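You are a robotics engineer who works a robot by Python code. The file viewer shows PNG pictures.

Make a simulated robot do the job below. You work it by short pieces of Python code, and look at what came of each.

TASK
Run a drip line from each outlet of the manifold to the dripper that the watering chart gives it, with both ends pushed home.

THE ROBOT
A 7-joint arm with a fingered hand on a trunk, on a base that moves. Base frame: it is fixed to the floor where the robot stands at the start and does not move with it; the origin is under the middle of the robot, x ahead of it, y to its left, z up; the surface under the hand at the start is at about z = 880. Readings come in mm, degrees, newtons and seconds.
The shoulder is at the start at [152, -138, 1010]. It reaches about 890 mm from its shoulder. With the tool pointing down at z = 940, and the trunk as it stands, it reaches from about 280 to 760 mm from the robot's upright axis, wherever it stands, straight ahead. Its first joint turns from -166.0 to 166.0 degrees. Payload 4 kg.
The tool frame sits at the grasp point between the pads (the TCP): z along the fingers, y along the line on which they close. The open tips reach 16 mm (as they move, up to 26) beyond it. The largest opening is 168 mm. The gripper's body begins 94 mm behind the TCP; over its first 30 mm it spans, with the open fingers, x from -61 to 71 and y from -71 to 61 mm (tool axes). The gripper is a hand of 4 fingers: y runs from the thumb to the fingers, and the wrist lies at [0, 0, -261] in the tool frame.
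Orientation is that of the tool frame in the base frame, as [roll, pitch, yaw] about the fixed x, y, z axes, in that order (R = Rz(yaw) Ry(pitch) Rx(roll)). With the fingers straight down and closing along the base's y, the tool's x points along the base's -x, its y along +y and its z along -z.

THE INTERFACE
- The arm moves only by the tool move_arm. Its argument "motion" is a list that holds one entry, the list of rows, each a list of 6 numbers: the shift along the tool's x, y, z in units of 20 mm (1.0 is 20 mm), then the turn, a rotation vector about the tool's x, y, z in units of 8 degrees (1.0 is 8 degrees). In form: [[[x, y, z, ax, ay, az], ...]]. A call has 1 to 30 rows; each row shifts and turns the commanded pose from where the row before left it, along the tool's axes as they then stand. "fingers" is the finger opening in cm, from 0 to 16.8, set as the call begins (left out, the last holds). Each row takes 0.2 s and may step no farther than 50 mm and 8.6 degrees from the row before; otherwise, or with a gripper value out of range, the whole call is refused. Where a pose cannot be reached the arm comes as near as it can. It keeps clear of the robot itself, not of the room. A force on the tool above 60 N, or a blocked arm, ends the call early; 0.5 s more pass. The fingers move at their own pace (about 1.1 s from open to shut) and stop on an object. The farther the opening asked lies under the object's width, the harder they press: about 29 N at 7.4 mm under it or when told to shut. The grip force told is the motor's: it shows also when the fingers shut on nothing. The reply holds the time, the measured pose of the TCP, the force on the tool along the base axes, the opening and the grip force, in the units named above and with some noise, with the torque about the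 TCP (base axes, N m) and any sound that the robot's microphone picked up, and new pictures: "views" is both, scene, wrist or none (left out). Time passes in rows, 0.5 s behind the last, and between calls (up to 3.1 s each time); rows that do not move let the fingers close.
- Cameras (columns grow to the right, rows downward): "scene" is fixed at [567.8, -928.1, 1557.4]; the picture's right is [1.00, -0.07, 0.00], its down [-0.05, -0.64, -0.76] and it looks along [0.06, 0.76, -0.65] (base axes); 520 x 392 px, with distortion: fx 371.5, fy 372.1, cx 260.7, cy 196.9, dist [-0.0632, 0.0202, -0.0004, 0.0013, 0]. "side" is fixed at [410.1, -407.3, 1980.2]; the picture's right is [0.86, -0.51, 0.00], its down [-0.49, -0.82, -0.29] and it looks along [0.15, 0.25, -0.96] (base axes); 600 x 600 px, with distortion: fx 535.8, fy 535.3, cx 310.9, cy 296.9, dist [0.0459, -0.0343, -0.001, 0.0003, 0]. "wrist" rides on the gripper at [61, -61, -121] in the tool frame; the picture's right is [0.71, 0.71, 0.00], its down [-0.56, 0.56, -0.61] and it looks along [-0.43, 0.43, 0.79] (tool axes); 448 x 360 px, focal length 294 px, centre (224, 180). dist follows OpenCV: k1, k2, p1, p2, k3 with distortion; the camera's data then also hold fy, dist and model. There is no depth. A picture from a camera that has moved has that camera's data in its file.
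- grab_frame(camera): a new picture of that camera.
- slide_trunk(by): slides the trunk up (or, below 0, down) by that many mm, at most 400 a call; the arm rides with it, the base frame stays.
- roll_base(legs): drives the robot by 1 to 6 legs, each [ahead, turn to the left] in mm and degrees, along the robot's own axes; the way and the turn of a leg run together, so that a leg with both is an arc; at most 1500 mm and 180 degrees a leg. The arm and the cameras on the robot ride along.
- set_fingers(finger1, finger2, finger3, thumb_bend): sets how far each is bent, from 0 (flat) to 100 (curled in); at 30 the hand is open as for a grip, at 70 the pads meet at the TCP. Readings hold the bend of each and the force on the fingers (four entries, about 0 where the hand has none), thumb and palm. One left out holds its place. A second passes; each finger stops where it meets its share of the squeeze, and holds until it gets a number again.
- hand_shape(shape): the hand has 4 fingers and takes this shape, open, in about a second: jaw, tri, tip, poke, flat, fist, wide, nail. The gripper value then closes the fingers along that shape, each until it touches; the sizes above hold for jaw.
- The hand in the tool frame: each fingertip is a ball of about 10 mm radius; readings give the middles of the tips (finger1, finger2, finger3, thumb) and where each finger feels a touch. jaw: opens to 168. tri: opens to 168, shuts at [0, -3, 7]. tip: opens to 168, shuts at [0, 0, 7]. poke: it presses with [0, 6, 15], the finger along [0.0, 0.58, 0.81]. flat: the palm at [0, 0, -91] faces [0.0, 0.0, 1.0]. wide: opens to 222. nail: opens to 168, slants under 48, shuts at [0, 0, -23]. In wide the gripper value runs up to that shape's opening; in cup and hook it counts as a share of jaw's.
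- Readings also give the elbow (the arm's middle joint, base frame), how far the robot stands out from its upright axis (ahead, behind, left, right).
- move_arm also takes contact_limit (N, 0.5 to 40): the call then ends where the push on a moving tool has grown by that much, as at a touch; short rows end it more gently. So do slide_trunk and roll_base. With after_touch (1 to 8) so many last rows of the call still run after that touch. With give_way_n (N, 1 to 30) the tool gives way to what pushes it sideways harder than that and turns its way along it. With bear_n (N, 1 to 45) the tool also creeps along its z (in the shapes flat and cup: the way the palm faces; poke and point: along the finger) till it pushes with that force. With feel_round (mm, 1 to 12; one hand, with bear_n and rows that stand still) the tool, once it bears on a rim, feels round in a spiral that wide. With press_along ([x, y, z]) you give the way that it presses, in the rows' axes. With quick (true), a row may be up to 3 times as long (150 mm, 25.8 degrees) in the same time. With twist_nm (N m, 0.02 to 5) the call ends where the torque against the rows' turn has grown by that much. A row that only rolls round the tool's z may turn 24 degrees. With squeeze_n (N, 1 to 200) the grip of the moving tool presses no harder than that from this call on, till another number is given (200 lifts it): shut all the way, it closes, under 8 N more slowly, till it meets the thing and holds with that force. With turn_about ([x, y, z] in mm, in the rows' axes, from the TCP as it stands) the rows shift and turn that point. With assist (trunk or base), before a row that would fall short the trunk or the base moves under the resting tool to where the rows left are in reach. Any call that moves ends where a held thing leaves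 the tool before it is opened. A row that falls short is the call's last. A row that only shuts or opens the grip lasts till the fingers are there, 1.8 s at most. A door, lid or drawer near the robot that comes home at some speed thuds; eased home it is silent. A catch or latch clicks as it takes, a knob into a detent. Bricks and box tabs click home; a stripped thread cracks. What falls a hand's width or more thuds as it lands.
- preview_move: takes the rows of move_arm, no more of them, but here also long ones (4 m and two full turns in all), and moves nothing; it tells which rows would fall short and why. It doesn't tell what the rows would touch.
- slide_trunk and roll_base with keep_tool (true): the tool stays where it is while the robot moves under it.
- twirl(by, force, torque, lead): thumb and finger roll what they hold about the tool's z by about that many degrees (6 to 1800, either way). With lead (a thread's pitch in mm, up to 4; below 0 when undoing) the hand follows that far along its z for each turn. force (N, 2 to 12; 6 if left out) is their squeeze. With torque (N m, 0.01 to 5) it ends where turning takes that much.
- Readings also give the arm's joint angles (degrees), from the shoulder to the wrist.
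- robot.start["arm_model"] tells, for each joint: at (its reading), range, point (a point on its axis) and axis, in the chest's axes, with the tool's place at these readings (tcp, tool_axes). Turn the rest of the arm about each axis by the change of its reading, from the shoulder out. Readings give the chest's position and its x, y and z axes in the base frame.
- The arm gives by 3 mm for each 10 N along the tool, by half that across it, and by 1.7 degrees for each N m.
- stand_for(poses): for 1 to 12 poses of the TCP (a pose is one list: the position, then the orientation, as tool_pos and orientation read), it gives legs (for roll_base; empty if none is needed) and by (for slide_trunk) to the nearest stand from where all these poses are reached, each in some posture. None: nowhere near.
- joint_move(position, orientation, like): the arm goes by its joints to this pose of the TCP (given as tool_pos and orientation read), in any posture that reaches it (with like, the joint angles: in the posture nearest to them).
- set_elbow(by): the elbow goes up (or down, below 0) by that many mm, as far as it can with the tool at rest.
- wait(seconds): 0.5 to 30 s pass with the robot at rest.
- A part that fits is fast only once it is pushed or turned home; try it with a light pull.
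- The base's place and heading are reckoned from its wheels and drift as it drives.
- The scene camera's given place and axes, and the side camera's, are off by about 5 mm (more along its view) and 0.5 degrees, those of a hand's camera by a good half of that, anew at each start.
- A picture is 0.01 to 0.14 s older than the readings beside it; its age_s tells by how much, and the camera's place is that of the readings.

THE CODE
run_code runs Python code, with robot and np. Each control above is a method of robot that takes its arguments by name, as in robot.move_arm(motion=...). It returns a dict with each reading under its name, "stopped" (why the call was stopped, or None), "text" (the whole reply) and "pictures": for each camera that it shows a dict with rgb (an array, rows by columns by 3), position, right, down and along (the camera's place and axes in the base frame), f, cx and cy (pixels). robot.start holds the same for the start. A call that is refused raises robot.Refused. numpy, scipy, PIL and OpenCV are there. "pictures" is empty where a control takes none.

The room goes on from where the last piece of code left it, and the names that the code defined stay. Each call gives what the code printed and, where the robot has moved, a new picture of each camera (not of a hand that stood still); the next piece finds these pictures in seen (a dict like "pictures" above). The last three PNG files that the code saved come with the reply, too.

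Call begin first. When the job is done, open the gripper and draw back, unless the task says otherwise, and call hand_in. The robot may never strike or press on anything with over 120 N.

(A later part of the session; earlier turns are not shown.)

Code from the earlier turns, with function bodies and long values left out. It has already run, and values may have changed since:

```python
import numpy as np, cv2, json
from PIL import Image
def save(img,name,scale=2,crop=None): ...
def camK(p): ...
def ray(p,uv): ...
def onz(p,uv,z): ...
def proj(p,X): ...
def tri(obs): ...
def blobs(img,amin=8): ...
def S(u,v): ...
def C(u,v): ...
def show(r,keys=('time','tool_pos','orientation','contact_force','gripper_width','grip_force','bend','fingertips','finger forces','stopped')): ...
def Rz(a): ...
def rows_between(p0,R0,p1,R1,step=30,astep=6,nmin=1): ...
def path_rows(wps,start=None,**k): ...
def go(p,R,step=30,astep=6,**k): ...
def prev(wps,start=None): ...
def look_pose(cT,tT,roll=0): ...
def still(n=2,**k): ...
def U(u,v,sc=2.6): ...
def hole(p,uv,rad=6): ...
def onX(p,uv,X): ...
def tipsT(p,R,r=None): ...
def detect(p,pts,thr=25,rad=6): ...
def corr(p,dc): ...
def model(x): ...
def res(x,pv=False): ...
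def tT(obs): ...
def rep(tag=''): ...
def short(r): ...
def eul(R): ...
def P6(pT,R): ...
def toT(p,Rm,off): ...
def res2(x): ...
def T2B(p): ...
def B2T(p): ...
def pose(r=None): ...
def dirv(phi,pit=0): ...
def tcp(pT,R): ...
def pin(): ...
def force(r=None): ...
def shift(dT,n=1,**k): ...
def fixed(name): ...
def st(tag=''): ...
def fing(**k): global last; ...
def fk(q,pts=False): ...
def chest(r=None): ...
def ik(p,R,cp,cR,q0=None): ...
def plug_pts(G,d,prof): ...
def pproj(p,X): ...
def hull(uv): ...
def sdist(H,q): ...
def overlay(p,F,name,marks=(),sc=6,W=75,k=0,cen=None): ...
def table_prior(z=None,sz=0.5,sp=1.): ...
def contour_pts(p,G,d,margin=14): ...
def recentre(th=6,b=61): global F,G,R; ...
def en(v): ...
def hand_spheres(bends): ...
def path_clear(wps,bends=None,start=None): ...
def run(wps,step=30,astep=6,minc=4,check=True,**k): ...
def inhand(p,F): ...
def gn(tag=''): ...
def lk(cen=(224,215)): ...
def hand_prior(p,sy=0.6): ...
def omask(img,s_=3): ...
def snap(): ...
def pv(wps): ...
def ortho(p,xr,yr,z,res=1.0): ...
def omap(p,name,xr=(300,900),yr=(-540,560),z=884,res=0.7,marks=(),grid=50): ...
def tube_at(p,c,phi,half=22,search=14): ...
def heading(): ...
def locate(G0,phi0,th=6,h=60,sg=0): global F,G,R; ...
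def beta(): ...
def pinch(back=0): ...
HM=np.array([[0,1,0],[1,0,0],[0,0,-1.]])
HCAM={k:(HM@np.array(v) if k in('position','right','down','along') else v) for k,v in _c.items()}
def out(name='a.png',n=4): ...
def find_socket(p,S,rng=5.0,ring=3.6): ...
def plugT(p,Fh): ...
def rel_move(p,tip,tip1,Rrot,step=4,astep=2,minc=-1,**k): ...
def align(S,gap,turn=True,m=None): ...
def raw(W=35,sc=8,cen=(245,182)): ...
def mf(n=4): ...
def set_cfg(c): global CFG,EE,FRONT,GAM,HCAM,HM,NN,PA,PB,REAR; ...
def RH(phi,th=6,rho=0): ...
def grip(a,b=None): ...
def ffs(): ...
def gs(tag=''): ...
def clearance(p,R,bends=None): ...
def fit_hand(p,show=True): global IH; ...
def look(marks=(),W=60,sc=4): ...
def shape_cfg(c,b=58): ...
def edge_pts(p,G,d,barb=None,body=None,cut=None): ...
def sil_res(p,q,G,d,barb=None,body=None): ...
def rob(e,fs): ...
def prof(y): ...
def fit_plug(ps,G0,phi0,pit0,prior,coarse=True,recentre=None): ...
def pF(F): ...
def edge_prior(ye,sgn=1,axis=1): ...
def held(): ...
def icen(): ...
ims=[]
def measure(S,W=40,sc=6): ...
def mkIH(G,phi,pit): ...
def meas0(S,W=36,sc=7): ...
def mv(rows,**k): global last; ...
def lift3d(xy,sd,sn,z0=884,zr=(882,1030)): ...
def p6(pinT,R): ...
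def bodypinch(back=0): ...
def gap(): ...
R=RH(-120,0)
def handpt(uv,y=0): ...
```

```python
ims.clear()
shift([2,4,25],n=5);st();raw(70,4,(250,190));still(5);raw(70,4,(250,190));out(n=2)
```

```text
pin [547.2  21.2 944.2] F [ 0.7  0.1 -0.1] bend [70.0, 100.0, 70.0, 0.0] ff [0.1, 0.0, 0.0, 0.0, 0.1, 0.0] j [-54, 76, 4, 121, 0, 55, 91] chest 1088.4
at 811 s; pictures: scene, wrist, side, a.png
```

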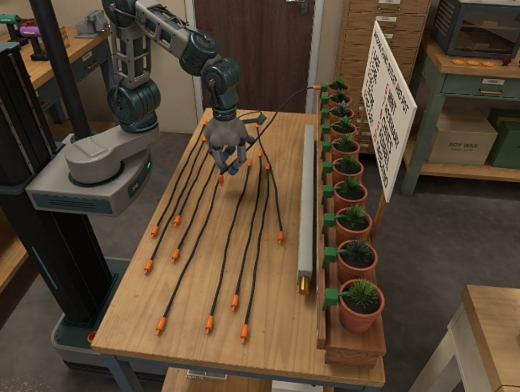

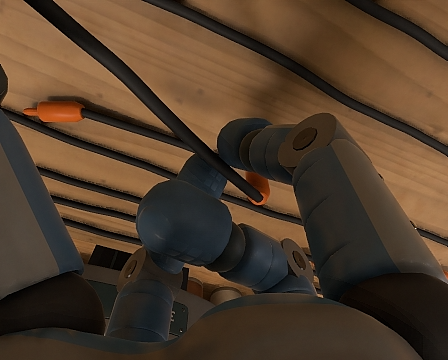

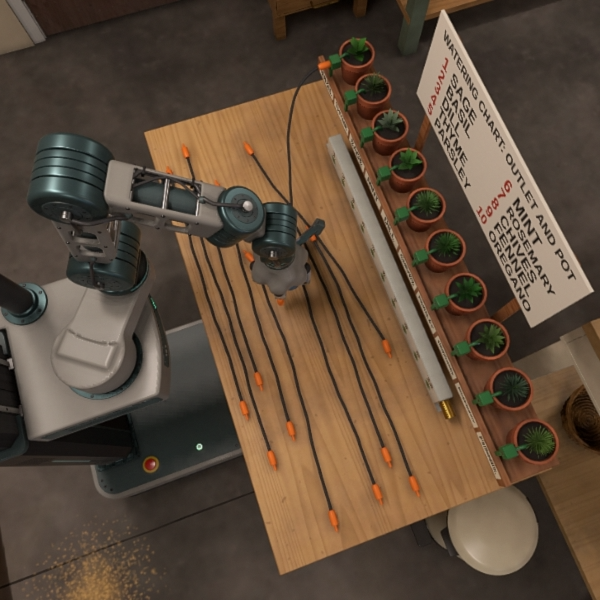

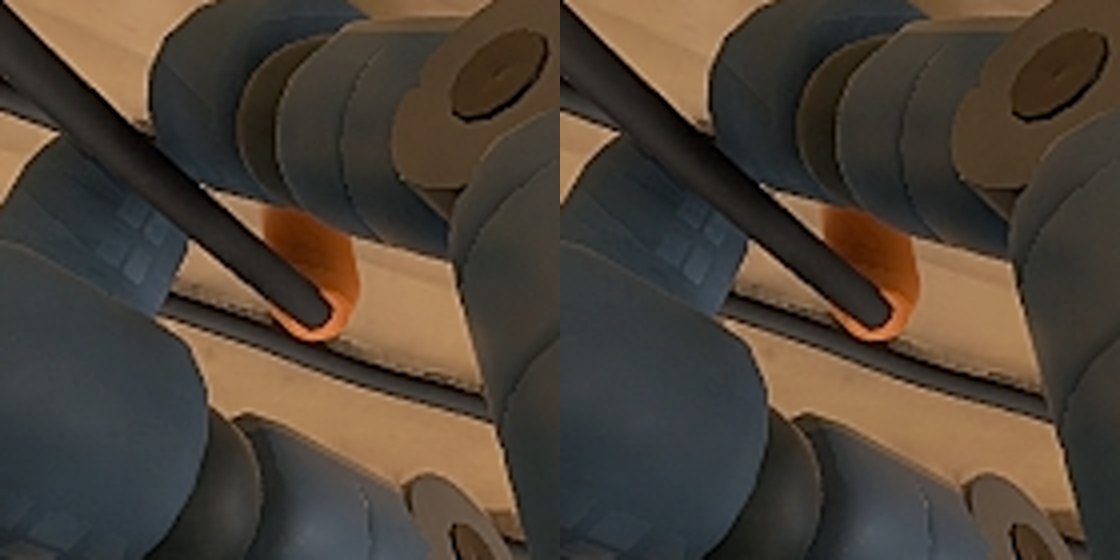

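```python
ims.clear();raw(40,8,(235,175))
grip(69,69);print(gap());raw(40,8,(235,175))
grip(69,68);print(gap());raw(40,8,(235,175))
grip(72,72);gs('shut');raw(40,8,(235,175));out(n=4)
```

```text
(22.6, [10.9, -6.9], [-11.7, -6.0])
(23.8, [10.9, -6.9], [-12.9, -7.2])
shut pin [547.3  21.2 943.9] F [ 0.1  0.4 -0.4] b [70.0, 70.0] ff [0.1, 0.1] tips [ 8.6 -5.8] [-9.3 -6.2] gap 17.9 touch None
at 815 s; pictures: scene, wrist, side
```

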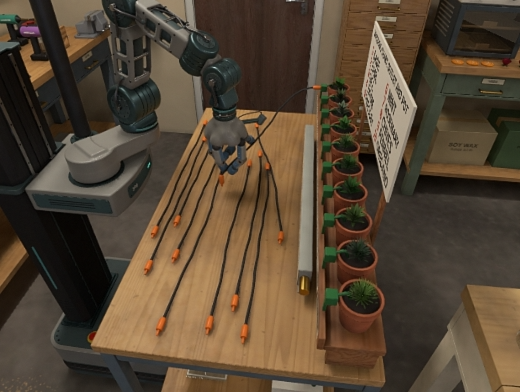

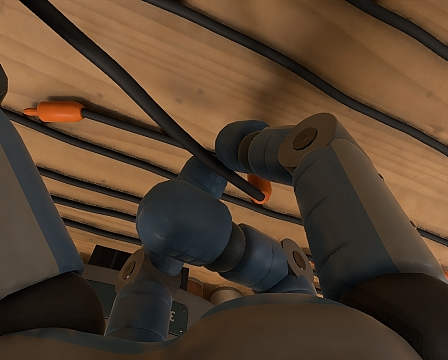

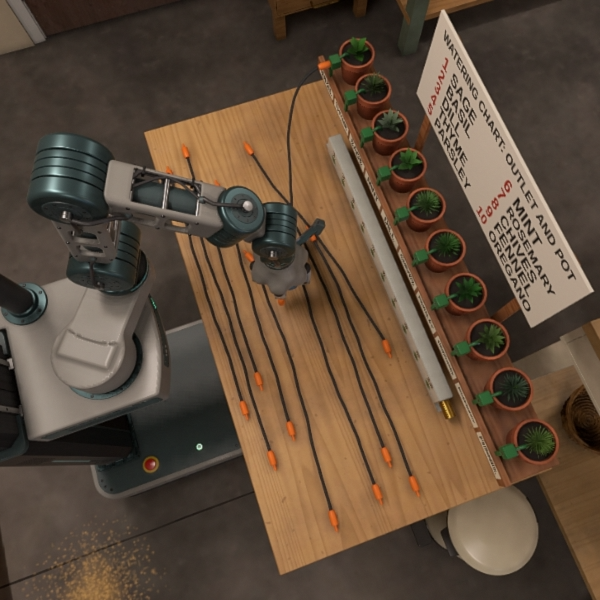

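```python
ims.clear();shift([0,0,-14],n=3)
grip(69,69);print(gap());raw(40,5,(235,175))
grip(68,69);print(gap());raw(40,5,(235,175))
out(n=4)
```

```text
(22.9, [12.1, -6.6], [-10.8, -7.2])
(24.6, [13.8, -6.8], [-10.8, -7.2])
at 819 s; pictures: scene, wrist, side, a.png
```

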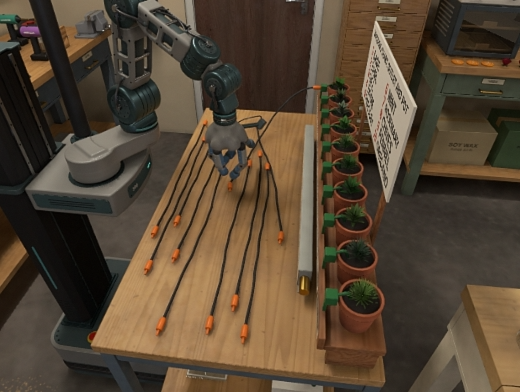

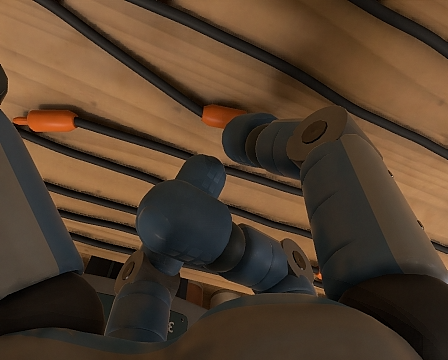

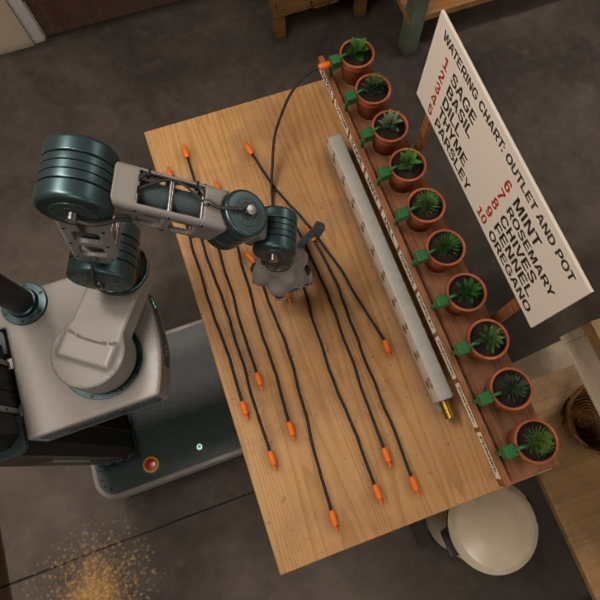

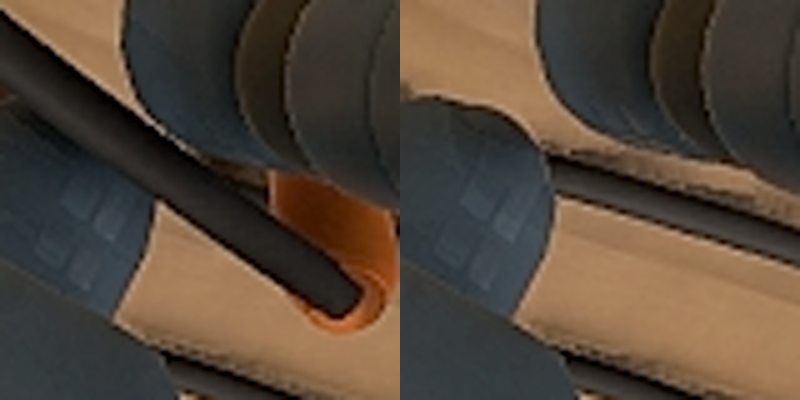

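```python
grip(61);run([(np.array([520,0,1020.]),RH(-60,2)),(np.array([520,-200,1060.]),RH(0,2))],astep=8);st()
sd=fixed('side');sn=fixed('scene');omap(sd,'b.png',xr=(300,850),yr=(-100,560),res=0.6)
```

```text
pin [ 518.5 -198.6 1059.3] F [-0.3  0.4 -0.2] bend [61.0, 100.0, 61.0, 0.0] ff [0.0, 0.0, 0.0, 0.1, 0.0, 0.0] j [-25, 80, 2, 100, -6, 77, -49] chest 1087.1
at 823 s; pictures: scene, wrist, side, b.png
```

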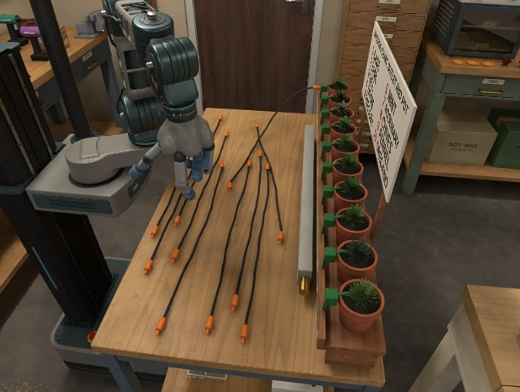

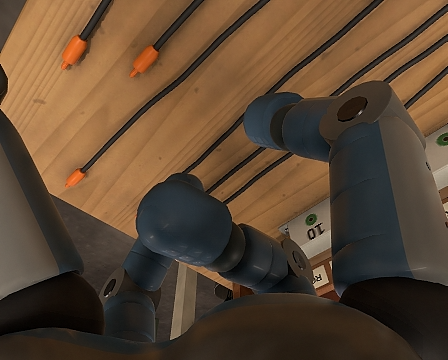

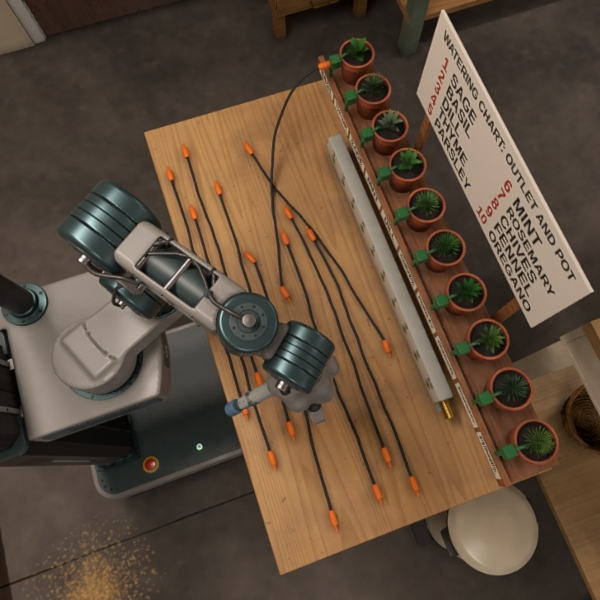

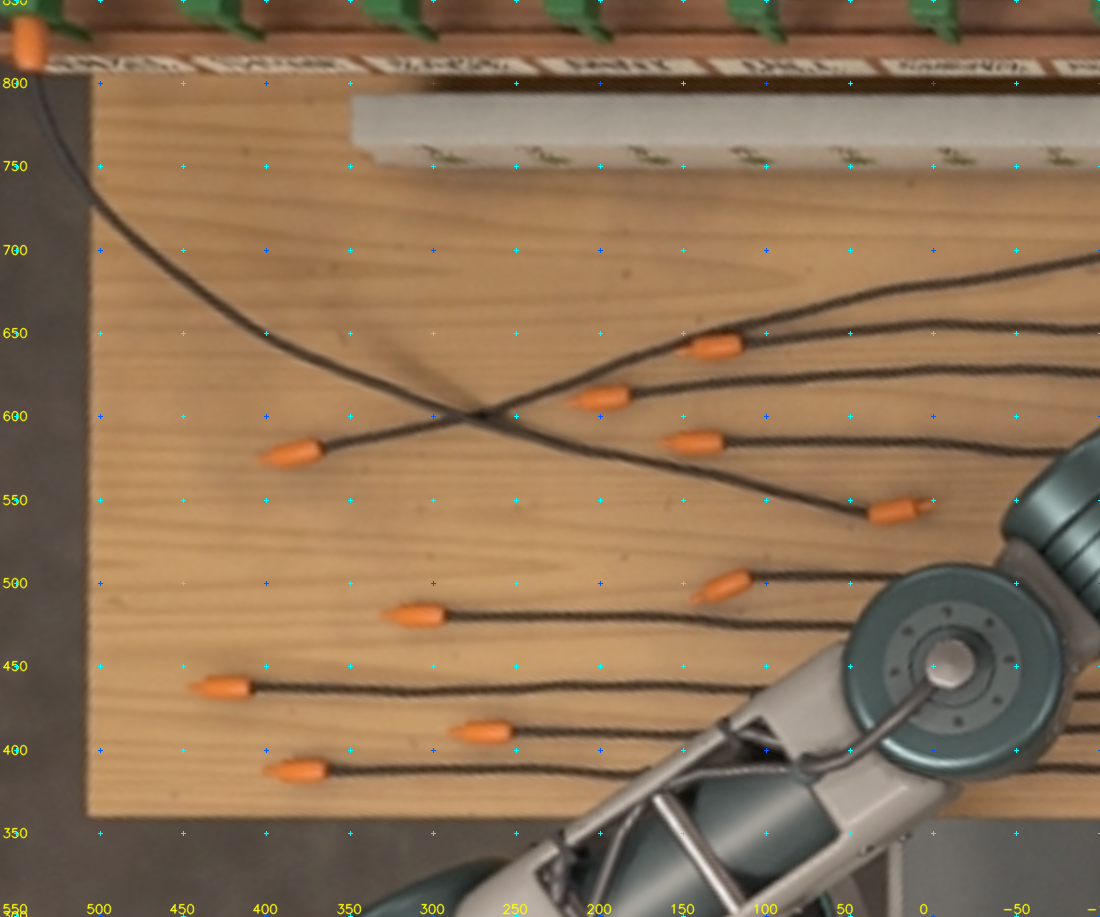

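```python
run([(np.array([520,100,1060.]),RH(40,2)),(np.array([540,385,1060.]),RH(60,0))],astep=8);st()
for i in range(3): fing(finger2=45,thumb_bend=30,finger1=40,finger3=40)
last=robot.hand_shape(shape='nail');set_cfg('T')
ims.clear()
for op in (6,4.8,3.6,2.4,1.4,0):
    still(6,fingers=op,squeeze_n=200);print(op,last['gripper_width'],last['bend'],last['fingertips'])
    if op in (4.8,2.4,1.4): raw(150,1,(224,180))
out(n=3);still(4,fingers=2.8);st()
```

```text
pin [ 540.9  386.  1058.5] F [ 0.5  0.5 -0.6] bend [61.0, 100.0, 61.0, 0.0] ff [0.0, 0.0, 0.1, 0.0, 0.0, 0.0] j [-71, 35, 17, 81, 3, 83, -26] chest 1087.4  
6 59.8 [5.0, 58.0, 4.0, 45.0] [[124.3, 0.9, -13.4], [0.7, 39.7, -9.3], [-123.7, 0.1, -12.8], [0.2, -39.3, -7.8]]
4.8 48.2 [4.0, 64.0, 5.0, 45.0] [[124.3, 0.9, -13.4], [0.7, 35.0, -23.1], [-124.3, 0.0, -11.3], [-0.5, -32.9, -22.2]]
3.6 35.6 [4.0, 68.0, 4.0, 45.0] [[124.3, 0.9, -13.4], [0.7, 27.5, -23.1], [-123.5, 0.3, -12.8], [0.3, -27.5, -23.7]]
2.4 24.2 [4.0, 72.0, 4.0, 48.0] [[124.3, 0.9, -13.4], [-0.6, 20.6, -24.1], [-123.5, 0.3, -12.8], [-0.6, -21.4, -24.2]]
1.4 14.3 [4.0, 75.0, 5.0, 53.0] [[124.3, 0.9, -13.4], [0.8, 15.8, -23.9], [-123.5, 0.3, -12.8], [-0.1, -16.9, -24.0]]
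0 0.0 [19.0, 80.0, 24.0, 60.0] [[106.5, -0.6, 0.5], [-0.4, 5.5, -24.7], [-100.8, 0.3, 4.1], [0.8, -6.2, -24.8]]
 pin [ 540.9  385.6 1058.4] F [ 0.1 -0.  -0.1] bend [5.0, 71.0, 4.0, 46.0] ff [0.0, 0.1, 0.0, 0.0, 0.1, 0.0] j [-71, 36, 16, 81, 2, 82, -26] chest 1087.4
at 847 s; pictures: scene, wrist, side, a.png
```

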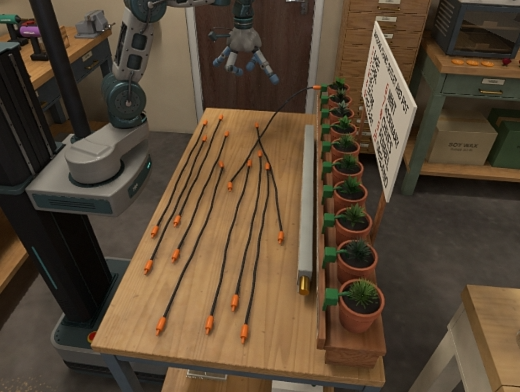

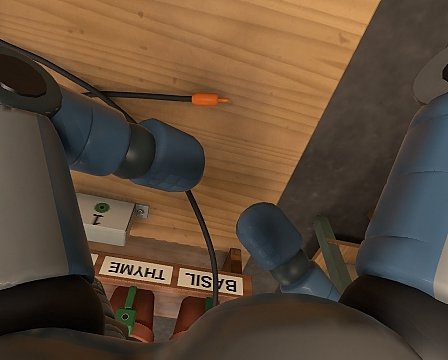

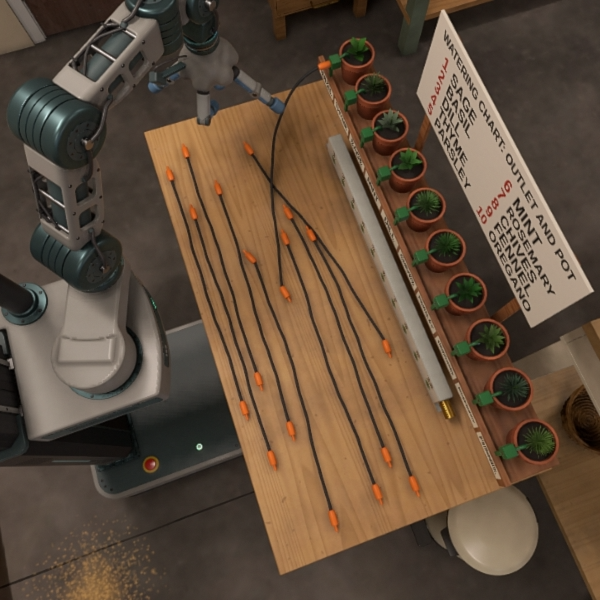

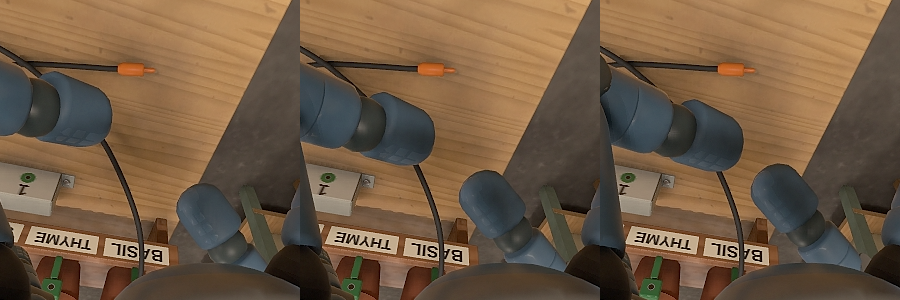

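```python
ims.clear()
def tp_(): return last['bend'],np.round(np.array(last['fingertips'])@HM.T,1).tolist()
still(4,fingers=4.4);print(tp_())
for i in range(4):
    fing(finger3=100,finger1=0);print(i,tp_())
raw(150,2,(224,180))
for a_,b_ in ((72,50),(76,60),(80,70),(100,100)):
    fing(finger2=a_,thumb_bend=b_);print(a_,b_,tp_());raw(150,2,(224,180))
out(n=4)
```

```text
([5.0, 65.0, 4.0, 45.0], [[-124.1, 0.6, 12.0], [-0.2, 31.0, 22.8], [123.8, -0.5, 13.4], [0.1, -32.2, 23.0]])
0 ([0.0, 65.0, 36.0, 45.0], [[-127.5, 0.6, 16.7], [-0.2, 31.0, 22.8], [78.7, 1.0, -13.3], [0.1, -32.2, 23.0]])
1 ([0.0, 65.0, 60.0, 45.0], [[-127.5, 0.6, 16.7], [-0.2, 31.0, 22.8], [25.9, 0.1, -13.2], [0.1, -32.2, 23.0]])
2 ([0.0, 65.0, 84.0, 45.0], [[-127.5, 0.6, 16.7], [-0.2, 31.0, 22.8], [-18.1, -0.3, 15.5], [0.1, -32.2, 23.0]])
3 ([0.0, 65.0, 93.0, 45.0], [[-127.5, 0.6, 16.7], [-0.2, 31.0, 22.8], [-24.5, -1.0, 35.9], [0.1, -32.2, 23.0]])
72 50 ([0.0, 74.0, 100.0, 50.0], [[-127.5, 0.6, 16.7], [-0.1, 12.4, 13.9], [-23.1, 0.2, 52.6], [0.1, -47.1, -5.8]])
76 60 ([0.0, 77.0, 100.0, 60.0], [[-127.5, 0.6, 16.7], [0.1, -3.5, 4.9], [-23.1, 0.2, 52.6], [0.3, -30.5, -7.2]])
80 70 ([0.0, 79.0, 100.0, 69.0], [[-127.5, 0.6, 16.7], [-0.1, -6.1, 7.6], [-23.1, 0.2, 52.6], [0.4, -14.6, -8.5]])
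100 100 ([0.0, 79.0, 100.0, 69.0], [[-127.5, 0.6, 16.7], [0.3, -3.6, 12.3], [-23.1, 0.2, 52.6], [-0.2, -9.0, -5.2]])
at 860 s; pictures: scene, wrist, side
```

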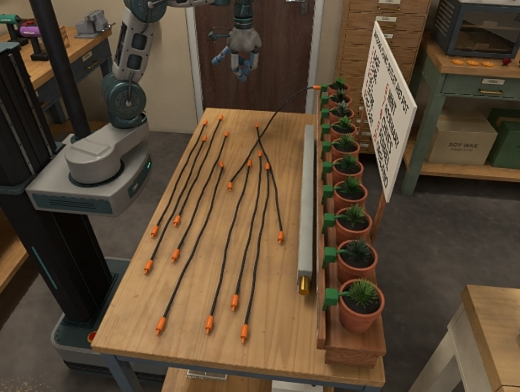

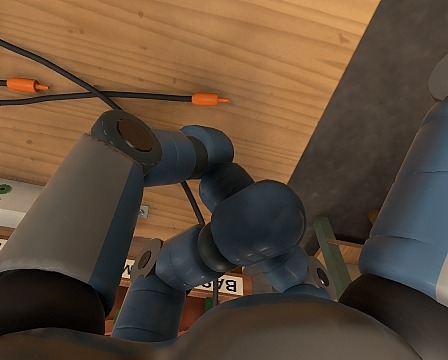

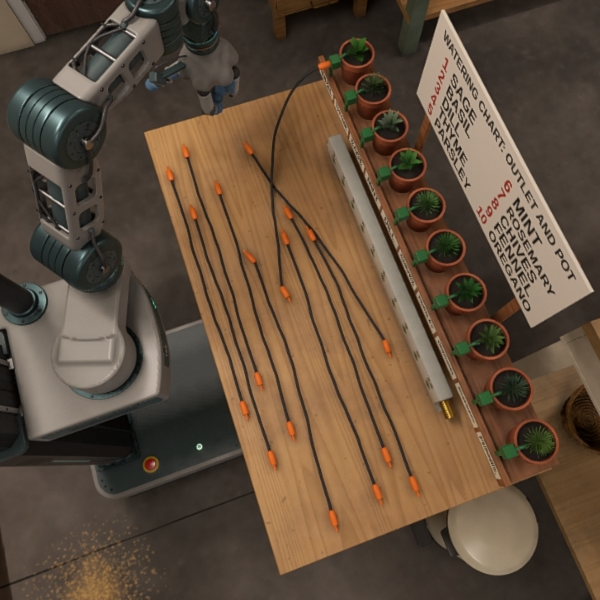

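```python
for i in range(2): fing(finger2=45,thumb_bend=40)
for i in range(2): fing(finger3=45,finger1=45)
last=robot.hand_shape(shape='jaw');shape_cfg('F',61);st();print(tp_(),heading())
for xy in [(700,476),(650,400),(620,328),(600,275)]: print(xy,lift3d(xy,sd,sn,zr=(882,1015)))
for ph,th in ((195,-20),(205,-20),(215,-20),(205,0)):
  for Y in (230,290):
    print(ph,th,Y,pv([(np.array([440,330,1000.]),RH(120,0)),(np.array([300,Y,950.]),RH(ph,th)),(np.array([300,Y,865.]),RH(ph,th))]))
```

```text
pin [ 540.9  385.6 1058.4] F [ 0.2 -0.1 -0.1] bend [61.0, 100.0, 61.0, 0.0] ff [0.0, 0.0, 0.0, 0.0, 0.1, 0.0] j [-71, 36, 16, 81, 2, 82, -26] chest 1087.4  
([61.0, 100.0, 61.0, 0.0], [[-0.3, 28.7, -7.2], [-24.0, 0.5, 52.0], [0.0, -28.7, -6.9], [-126.6, -0.7, 14.9]]) 59.76044076404664
(700, 476) [([684.0, 417.0, 965.0], 44)]
(650, 400) [([641.0, 363.0, 940.0], 75)]
(620, 328) [([617.0, 313.0, 910.0], 74)]
(600, 275) [([599.0, 270.0, 893.0], 39)]
195 -20 230 ("would fall short: row 13 (row 13: the arm would meet the robot's body; short by 4.0 mm and 0.0 degrees; the last pose is in reach with the trunk moved by -50.0 mm; with assist the robot looks for a pl", (40.8, 'th', 'table'))
195 -20 290 ('every row is in reach', (40.8, 'th', 'table'))
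205 -20 230 ("would fall short: row 13 (row 13: the arm would meet the robot's body; short by 29.0 mm and 0.0 degrees; the last pose is in reach with the trunk moved by -50.0 mm; with assist the robot looks for a p", (40.8, 'th', 'table'))
205 -20 290 ('every row is in reach', (40.8, 'th', 'table'))
215 -20 230 ("would fall short: row 14 (row 14: the arm would meet the robot's body; short by 36.0 mm and 0.0 degrees; the last pose is in reach with the trunk moved by -50.0 mm; with assist the robot looks for a p", (40.8, 'th', 'table'))
215 -20 290 ('every row is in reach', (40.8, 'th', 'table'))
205 0 230 ('every row is in reach', (-1.5, 'th', 'table'))
205 0 290 ('every row is in reach', (-1.5, 'th', 'table'))
at 874 s; pictures: scene, wrist, side
```

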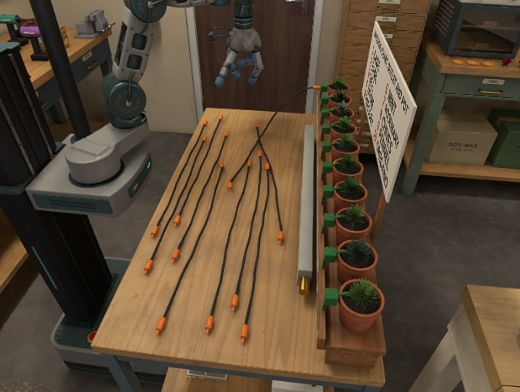

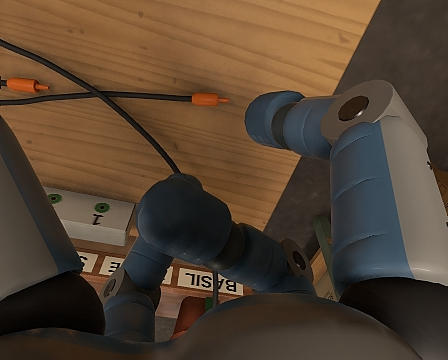

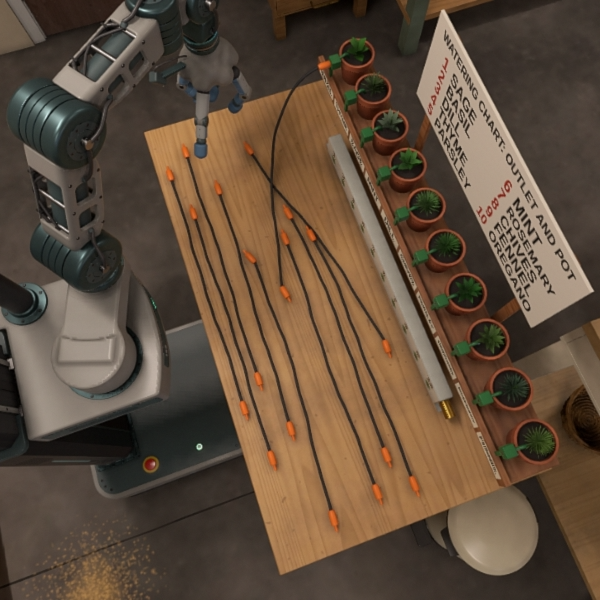

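```python
ims.clear();R=RH(62,0)
run([(np.array([630,340,1010.]),R),(np.array([630,340,903.]),R)],step=15,contact_limit=3);st();raw(120,2,(230,170))
grip(70);grip(70);print(gap());raw(120,2,(230,170))
run([(np.array([625,330,935.]),R),(np.array([590,250,945.]),RH(66,0)),(np.array([560,170,960.]),RH(66,0))],step=12,contact_limit=4);st();print(gap());raw(120,2,(230,170));out(n=3)
```

```text
pin [629.5 340.2 902.9] F [ 0.4 -0.1 -0.3] bend [61.0, 100.0, 61.0, 0.0] ff [0.0, 0.1, 0.0, 0.0, 0.0, 0.0] j [-64, 38, 34, 87, 0, 59, -37] chest 1087.4  
(19.9, [10.0, -6.8], [-9.9, -6.7])
 pin [559.3 168.6 958.8] F [ 0.7  0.9 -0.4] bend [70.0, 100.0, 70.0, 0.0] ff [0.1, 0.1, 0.0, 0.0, 0.1, 0.0] j [-65, 62, 6, 115, 0, 59, -63] chest 1087.4  
(19.9, [10.0, -6.8], [-9.9, -6.7])
at 895 s; pictures: scene, wrist, side, a.png
```

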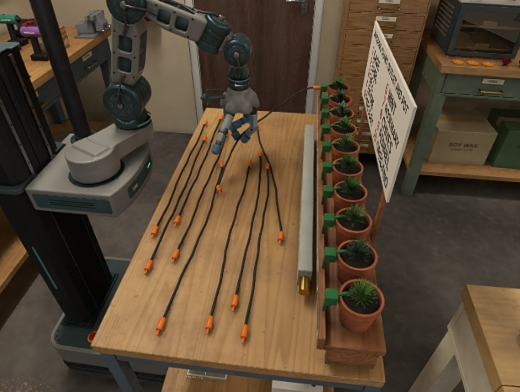

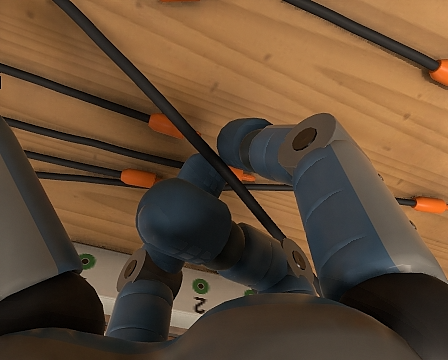

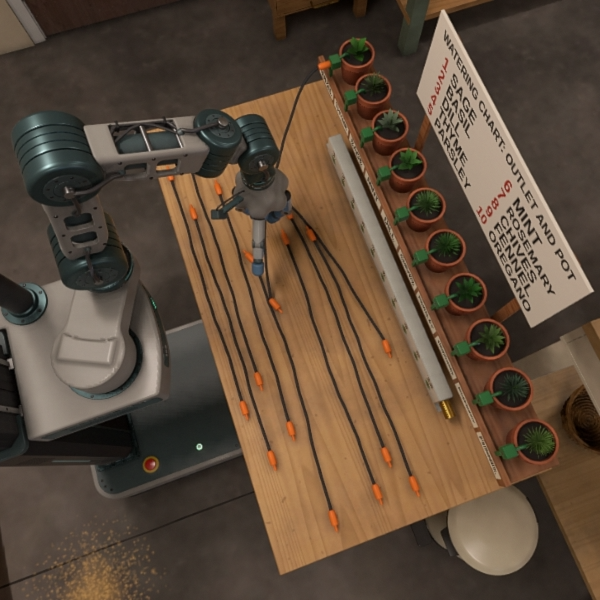

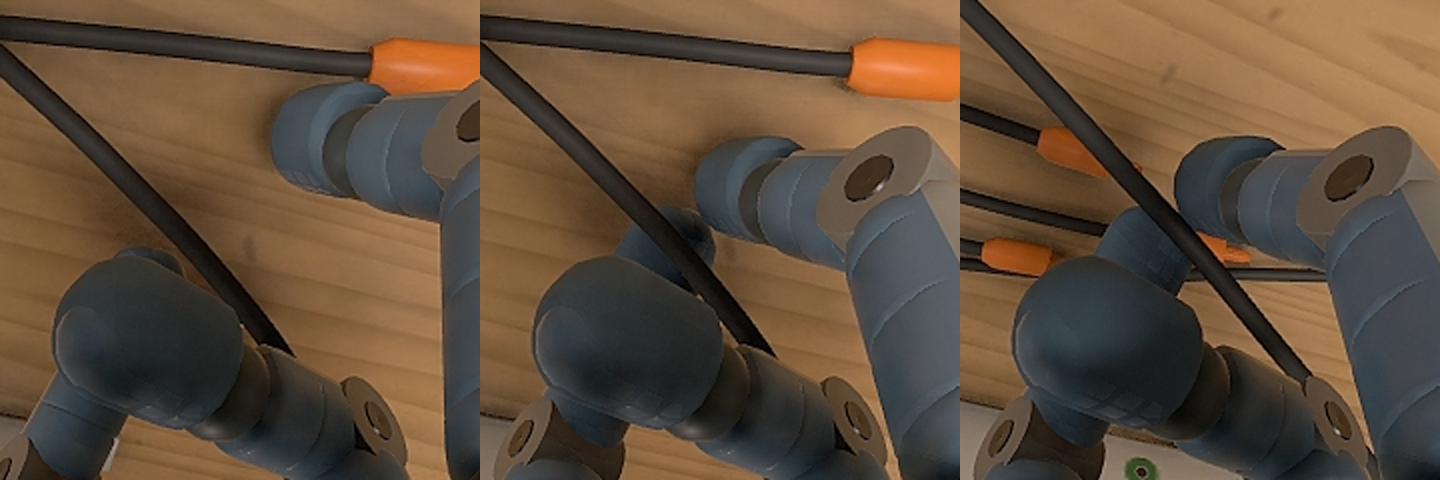

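```python
run([(np.array([548,150,1000.]),RH(62,0)),(np.array([535,138,1040.]),RH(58,0))],step=10,contact_limit=4);st()
sn=fixed('scene');save(sn['rgb'],'a.png',4,crop=None) if False else Image.fromarray(cv2.resize(sn['rgb'][60:240,140:340],None,fx=4,fy=4,interpolation=cv2.INTER_CUBIC)).save('a.png')
```

```text
pin [ 536.6  139.2 1040.7] F [ 2.3  2.8 -1.1] bend [69.0, 100.0, 69.0, 0.0] ff [0.0, 0.0, 0.0, 0.1, 0.0, 0.1] j [-62, 64, -6, 112, 0, 74, -59] chest 1087.4
at 900 s; pictures: scene, wrist, side, a.png
```

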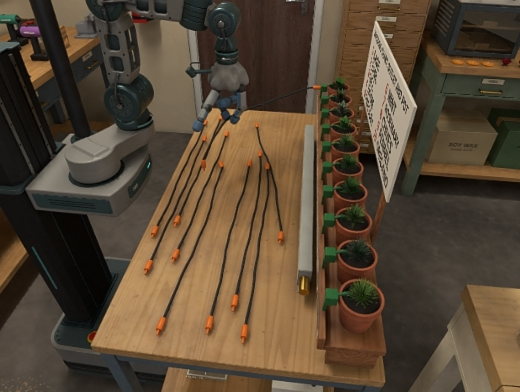

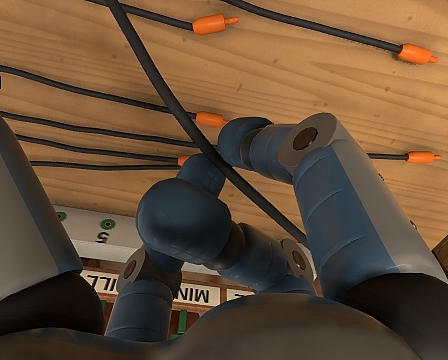

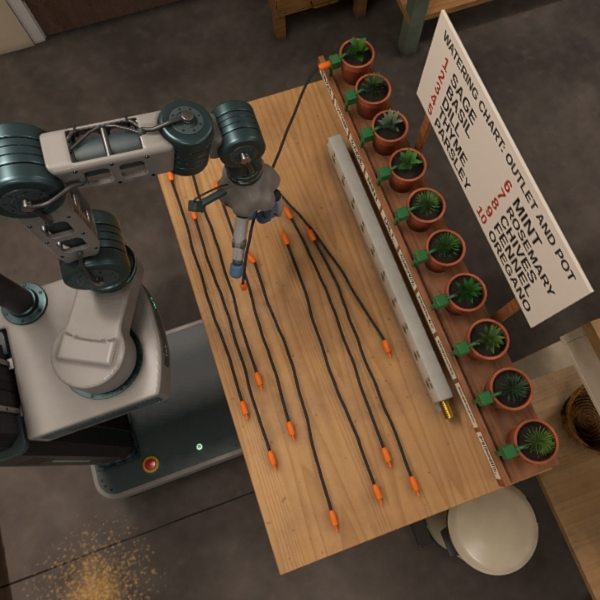

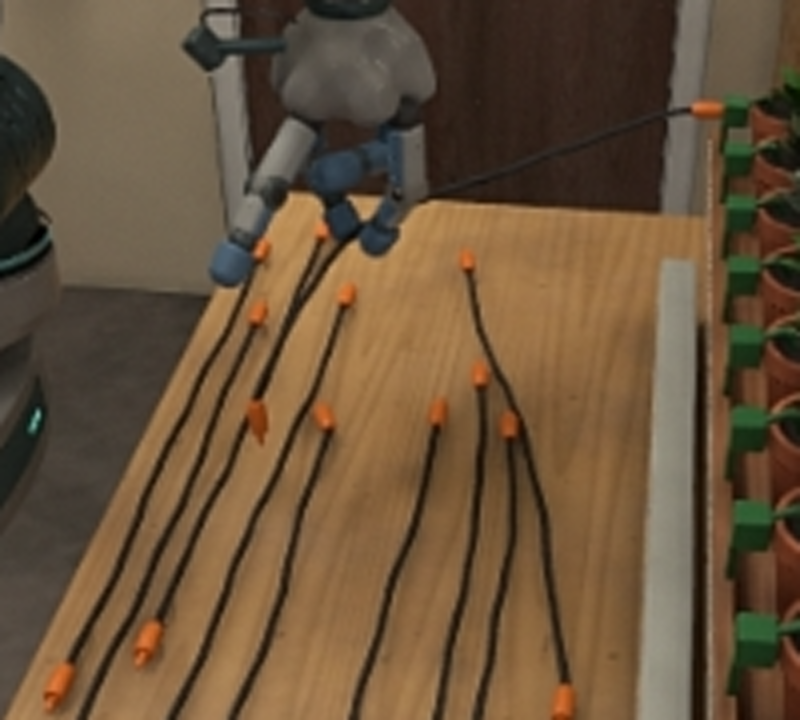

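```python
shift([16,20,0],n=2);print(mf(3),gap());raw(80,3,(230,170))
D1=np.array([763,436.]);r_=np.linalg.norm(pin()[:2]-D1);print(r_)
wp=[]
for az in (-135,-145,-153):
    wp.append((np.r_[D1+r_*dirv(az)[:2],1040],RH(az+180,0)))
run(wp,step=12,contact_limit=3);st();print(gap())
sn=fixed('scene');Image.fromarray(cv2.resize(sn['rgb'][40:220,120:340],None,fx=4,fy=4,interpolation=cv2.INTER_CUBIC)).save('a.png')
```

```text
[-0.2 -0.  -0.5] (22.8, [11.6, -6.3], [-11.1, -8.1])
349.1661654057566
 pin [ 451.4  279.5 1041.8] F [0.3 0.2 0.5] bend [69.0, 100.0, 69.0, 0.0] ff [0.0, 0.1, 0.1, 0.0, 0.0, 0.0] j [-82, 58, -7, 113, 1, 74, -4] chest 1087.4  
(22.8, [11.6, -6.3], [-11.1, -8.1])
at 910 s; pictures: scene, wrist, side, a.png
```

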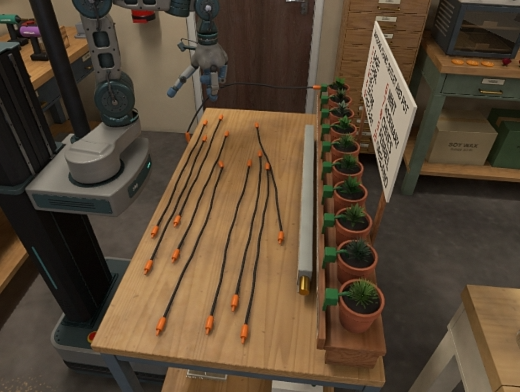

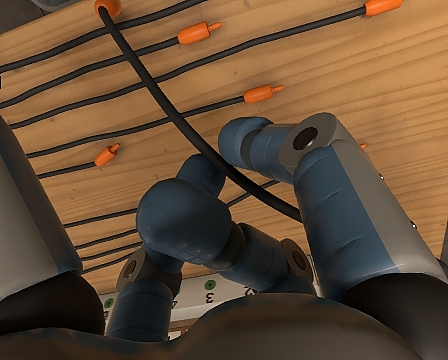

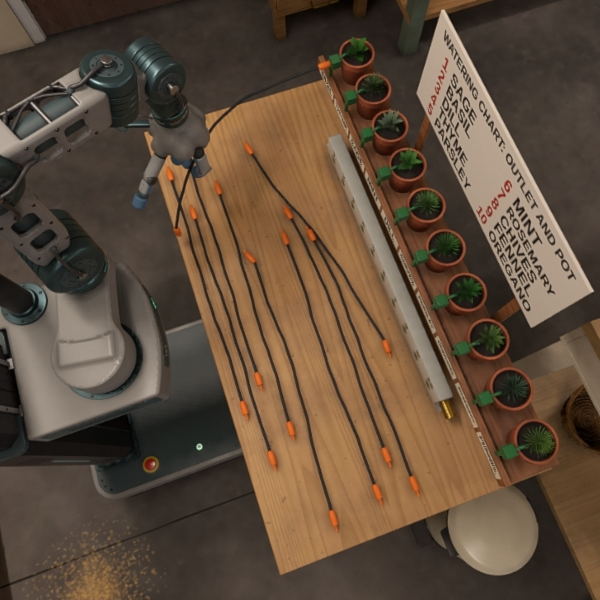

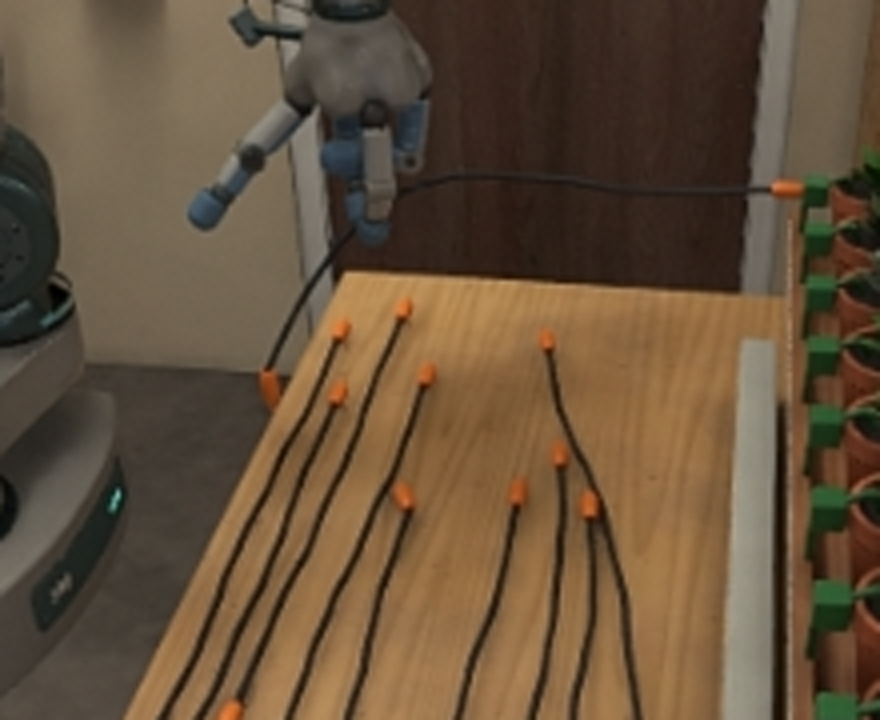

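```python
run([(np.array([452,282,1000.]),RH(24,0)),(np.array([462,286,950.]),RH(22,0)),(np.array([472,290,915.]),RH(22,0))],step=10,contact_limit=2.5);st();print(gap())
sn=fixed('scene');sd=fixed('side')
Image.fromarray(np.hstack([cv2.resize(sn['rgb'][80:200,150:270],None,fx=6,fy=6,interpolation=cv2.INTER_CUBIC),cv2.resize(omap(sd,None,xr=(260,560),yr=(100,400),res=0.5),(720,720))])).save('a.png')
```

```text
pin [471.8 288.1 912.5] F [ 0.2  0.4 -0.9] bend [69.0, 100.0, 69.0, 0.0] ff [0.1, 0.1, 0.0, 0.1, 0.1, 0.0] j [-83, 60, 9, 122, 0, 49, 1] chest 1086.5  
(21.8, [10.5, -7.3], [-11.3, -7.1])
at 916 s; pictures: scene, wrist, side, a.png
```

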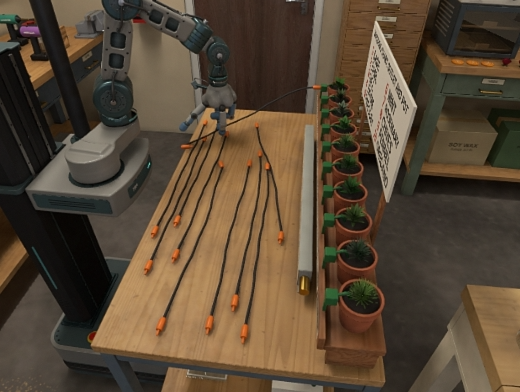

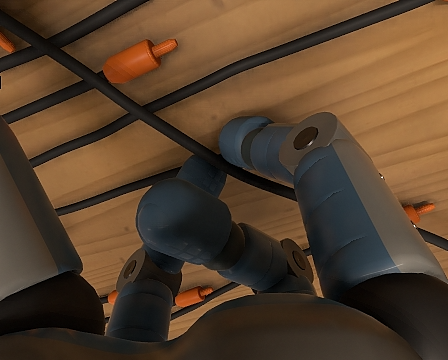

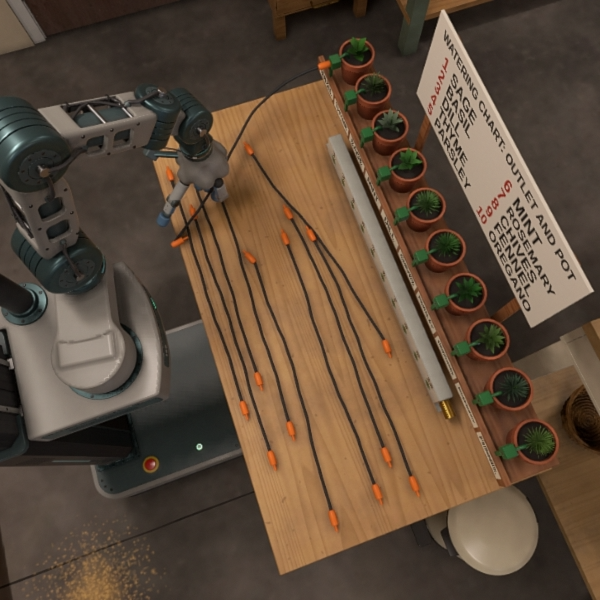

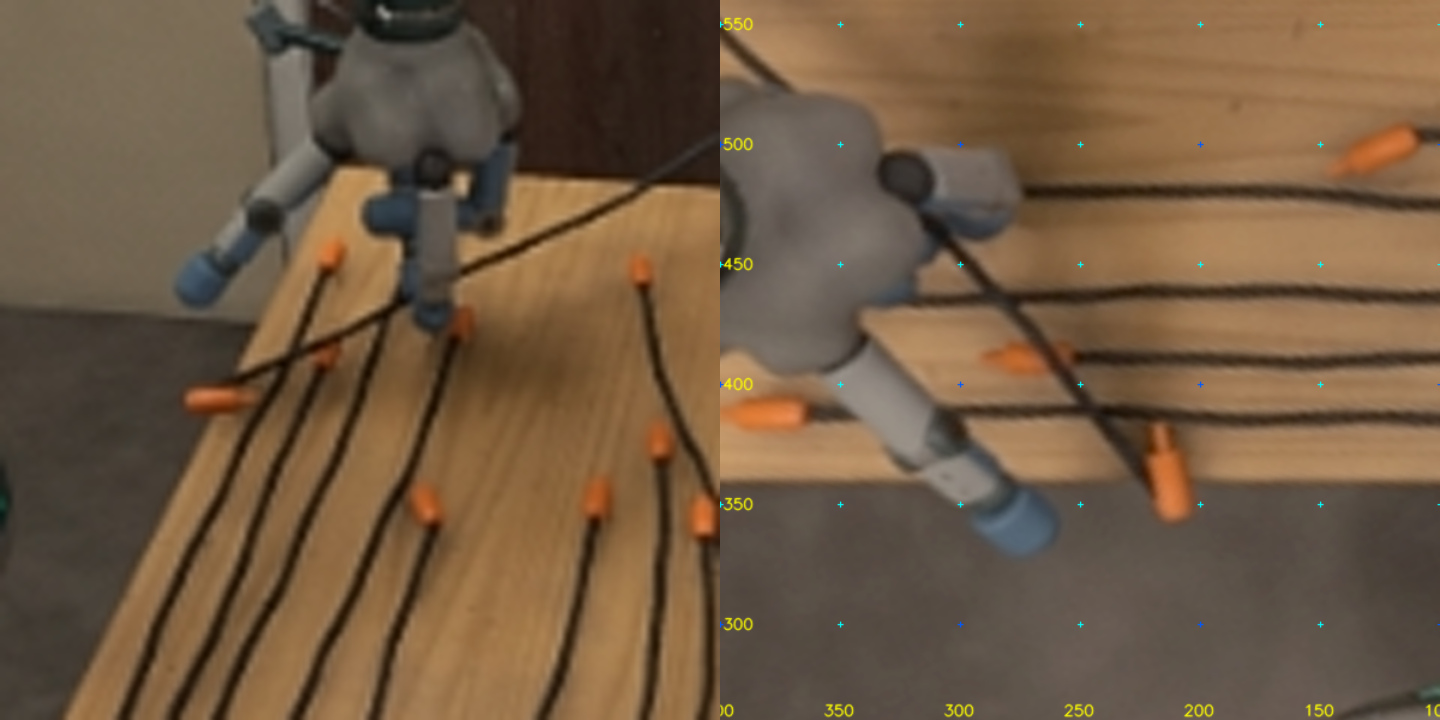

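```python
run([(np.array([468,305,925.]),RH(18,0)),(np.array([456,335,920.]),RH(12,0)),(np.array([454,342,905.]),RH(10,0))],step=6,contact_limit=2.5);st();print(gap())
def pics2(sc=(80,200,150,270),xr=(260,560),yr=(150,450)):
    sn=fixed('scene');sd=fixed('side')
    Image.fromarray(np.hstack([cv2.resize(sn['rgb'][sc[0]:sc[1],sc[2]:sc[3]],(720,720),interpolation=cv2.INTER_CUBIC),cv2.resize(omap(sd,None,xr=xr,yr=yr,res=0.5),(720,720))])).save('a.png');return sd,sn
sd,sn=pics2()
```

```text
pin [454.4 343.  906. ] F [-0.2  0.1 -0.3] bend [69.0, 100.0, 69.0, 0.0] ff [0.0, 0.0, 0.0, 0.1, 0.0, 0.0] j [-87, 55, 13, 118, 0, 49, 22] chest 1086.5  
(22.6, [11.3, -8.0], [-11.3, -7.1])
at 921 s; pictures: scene, wrist, side, a.png
```

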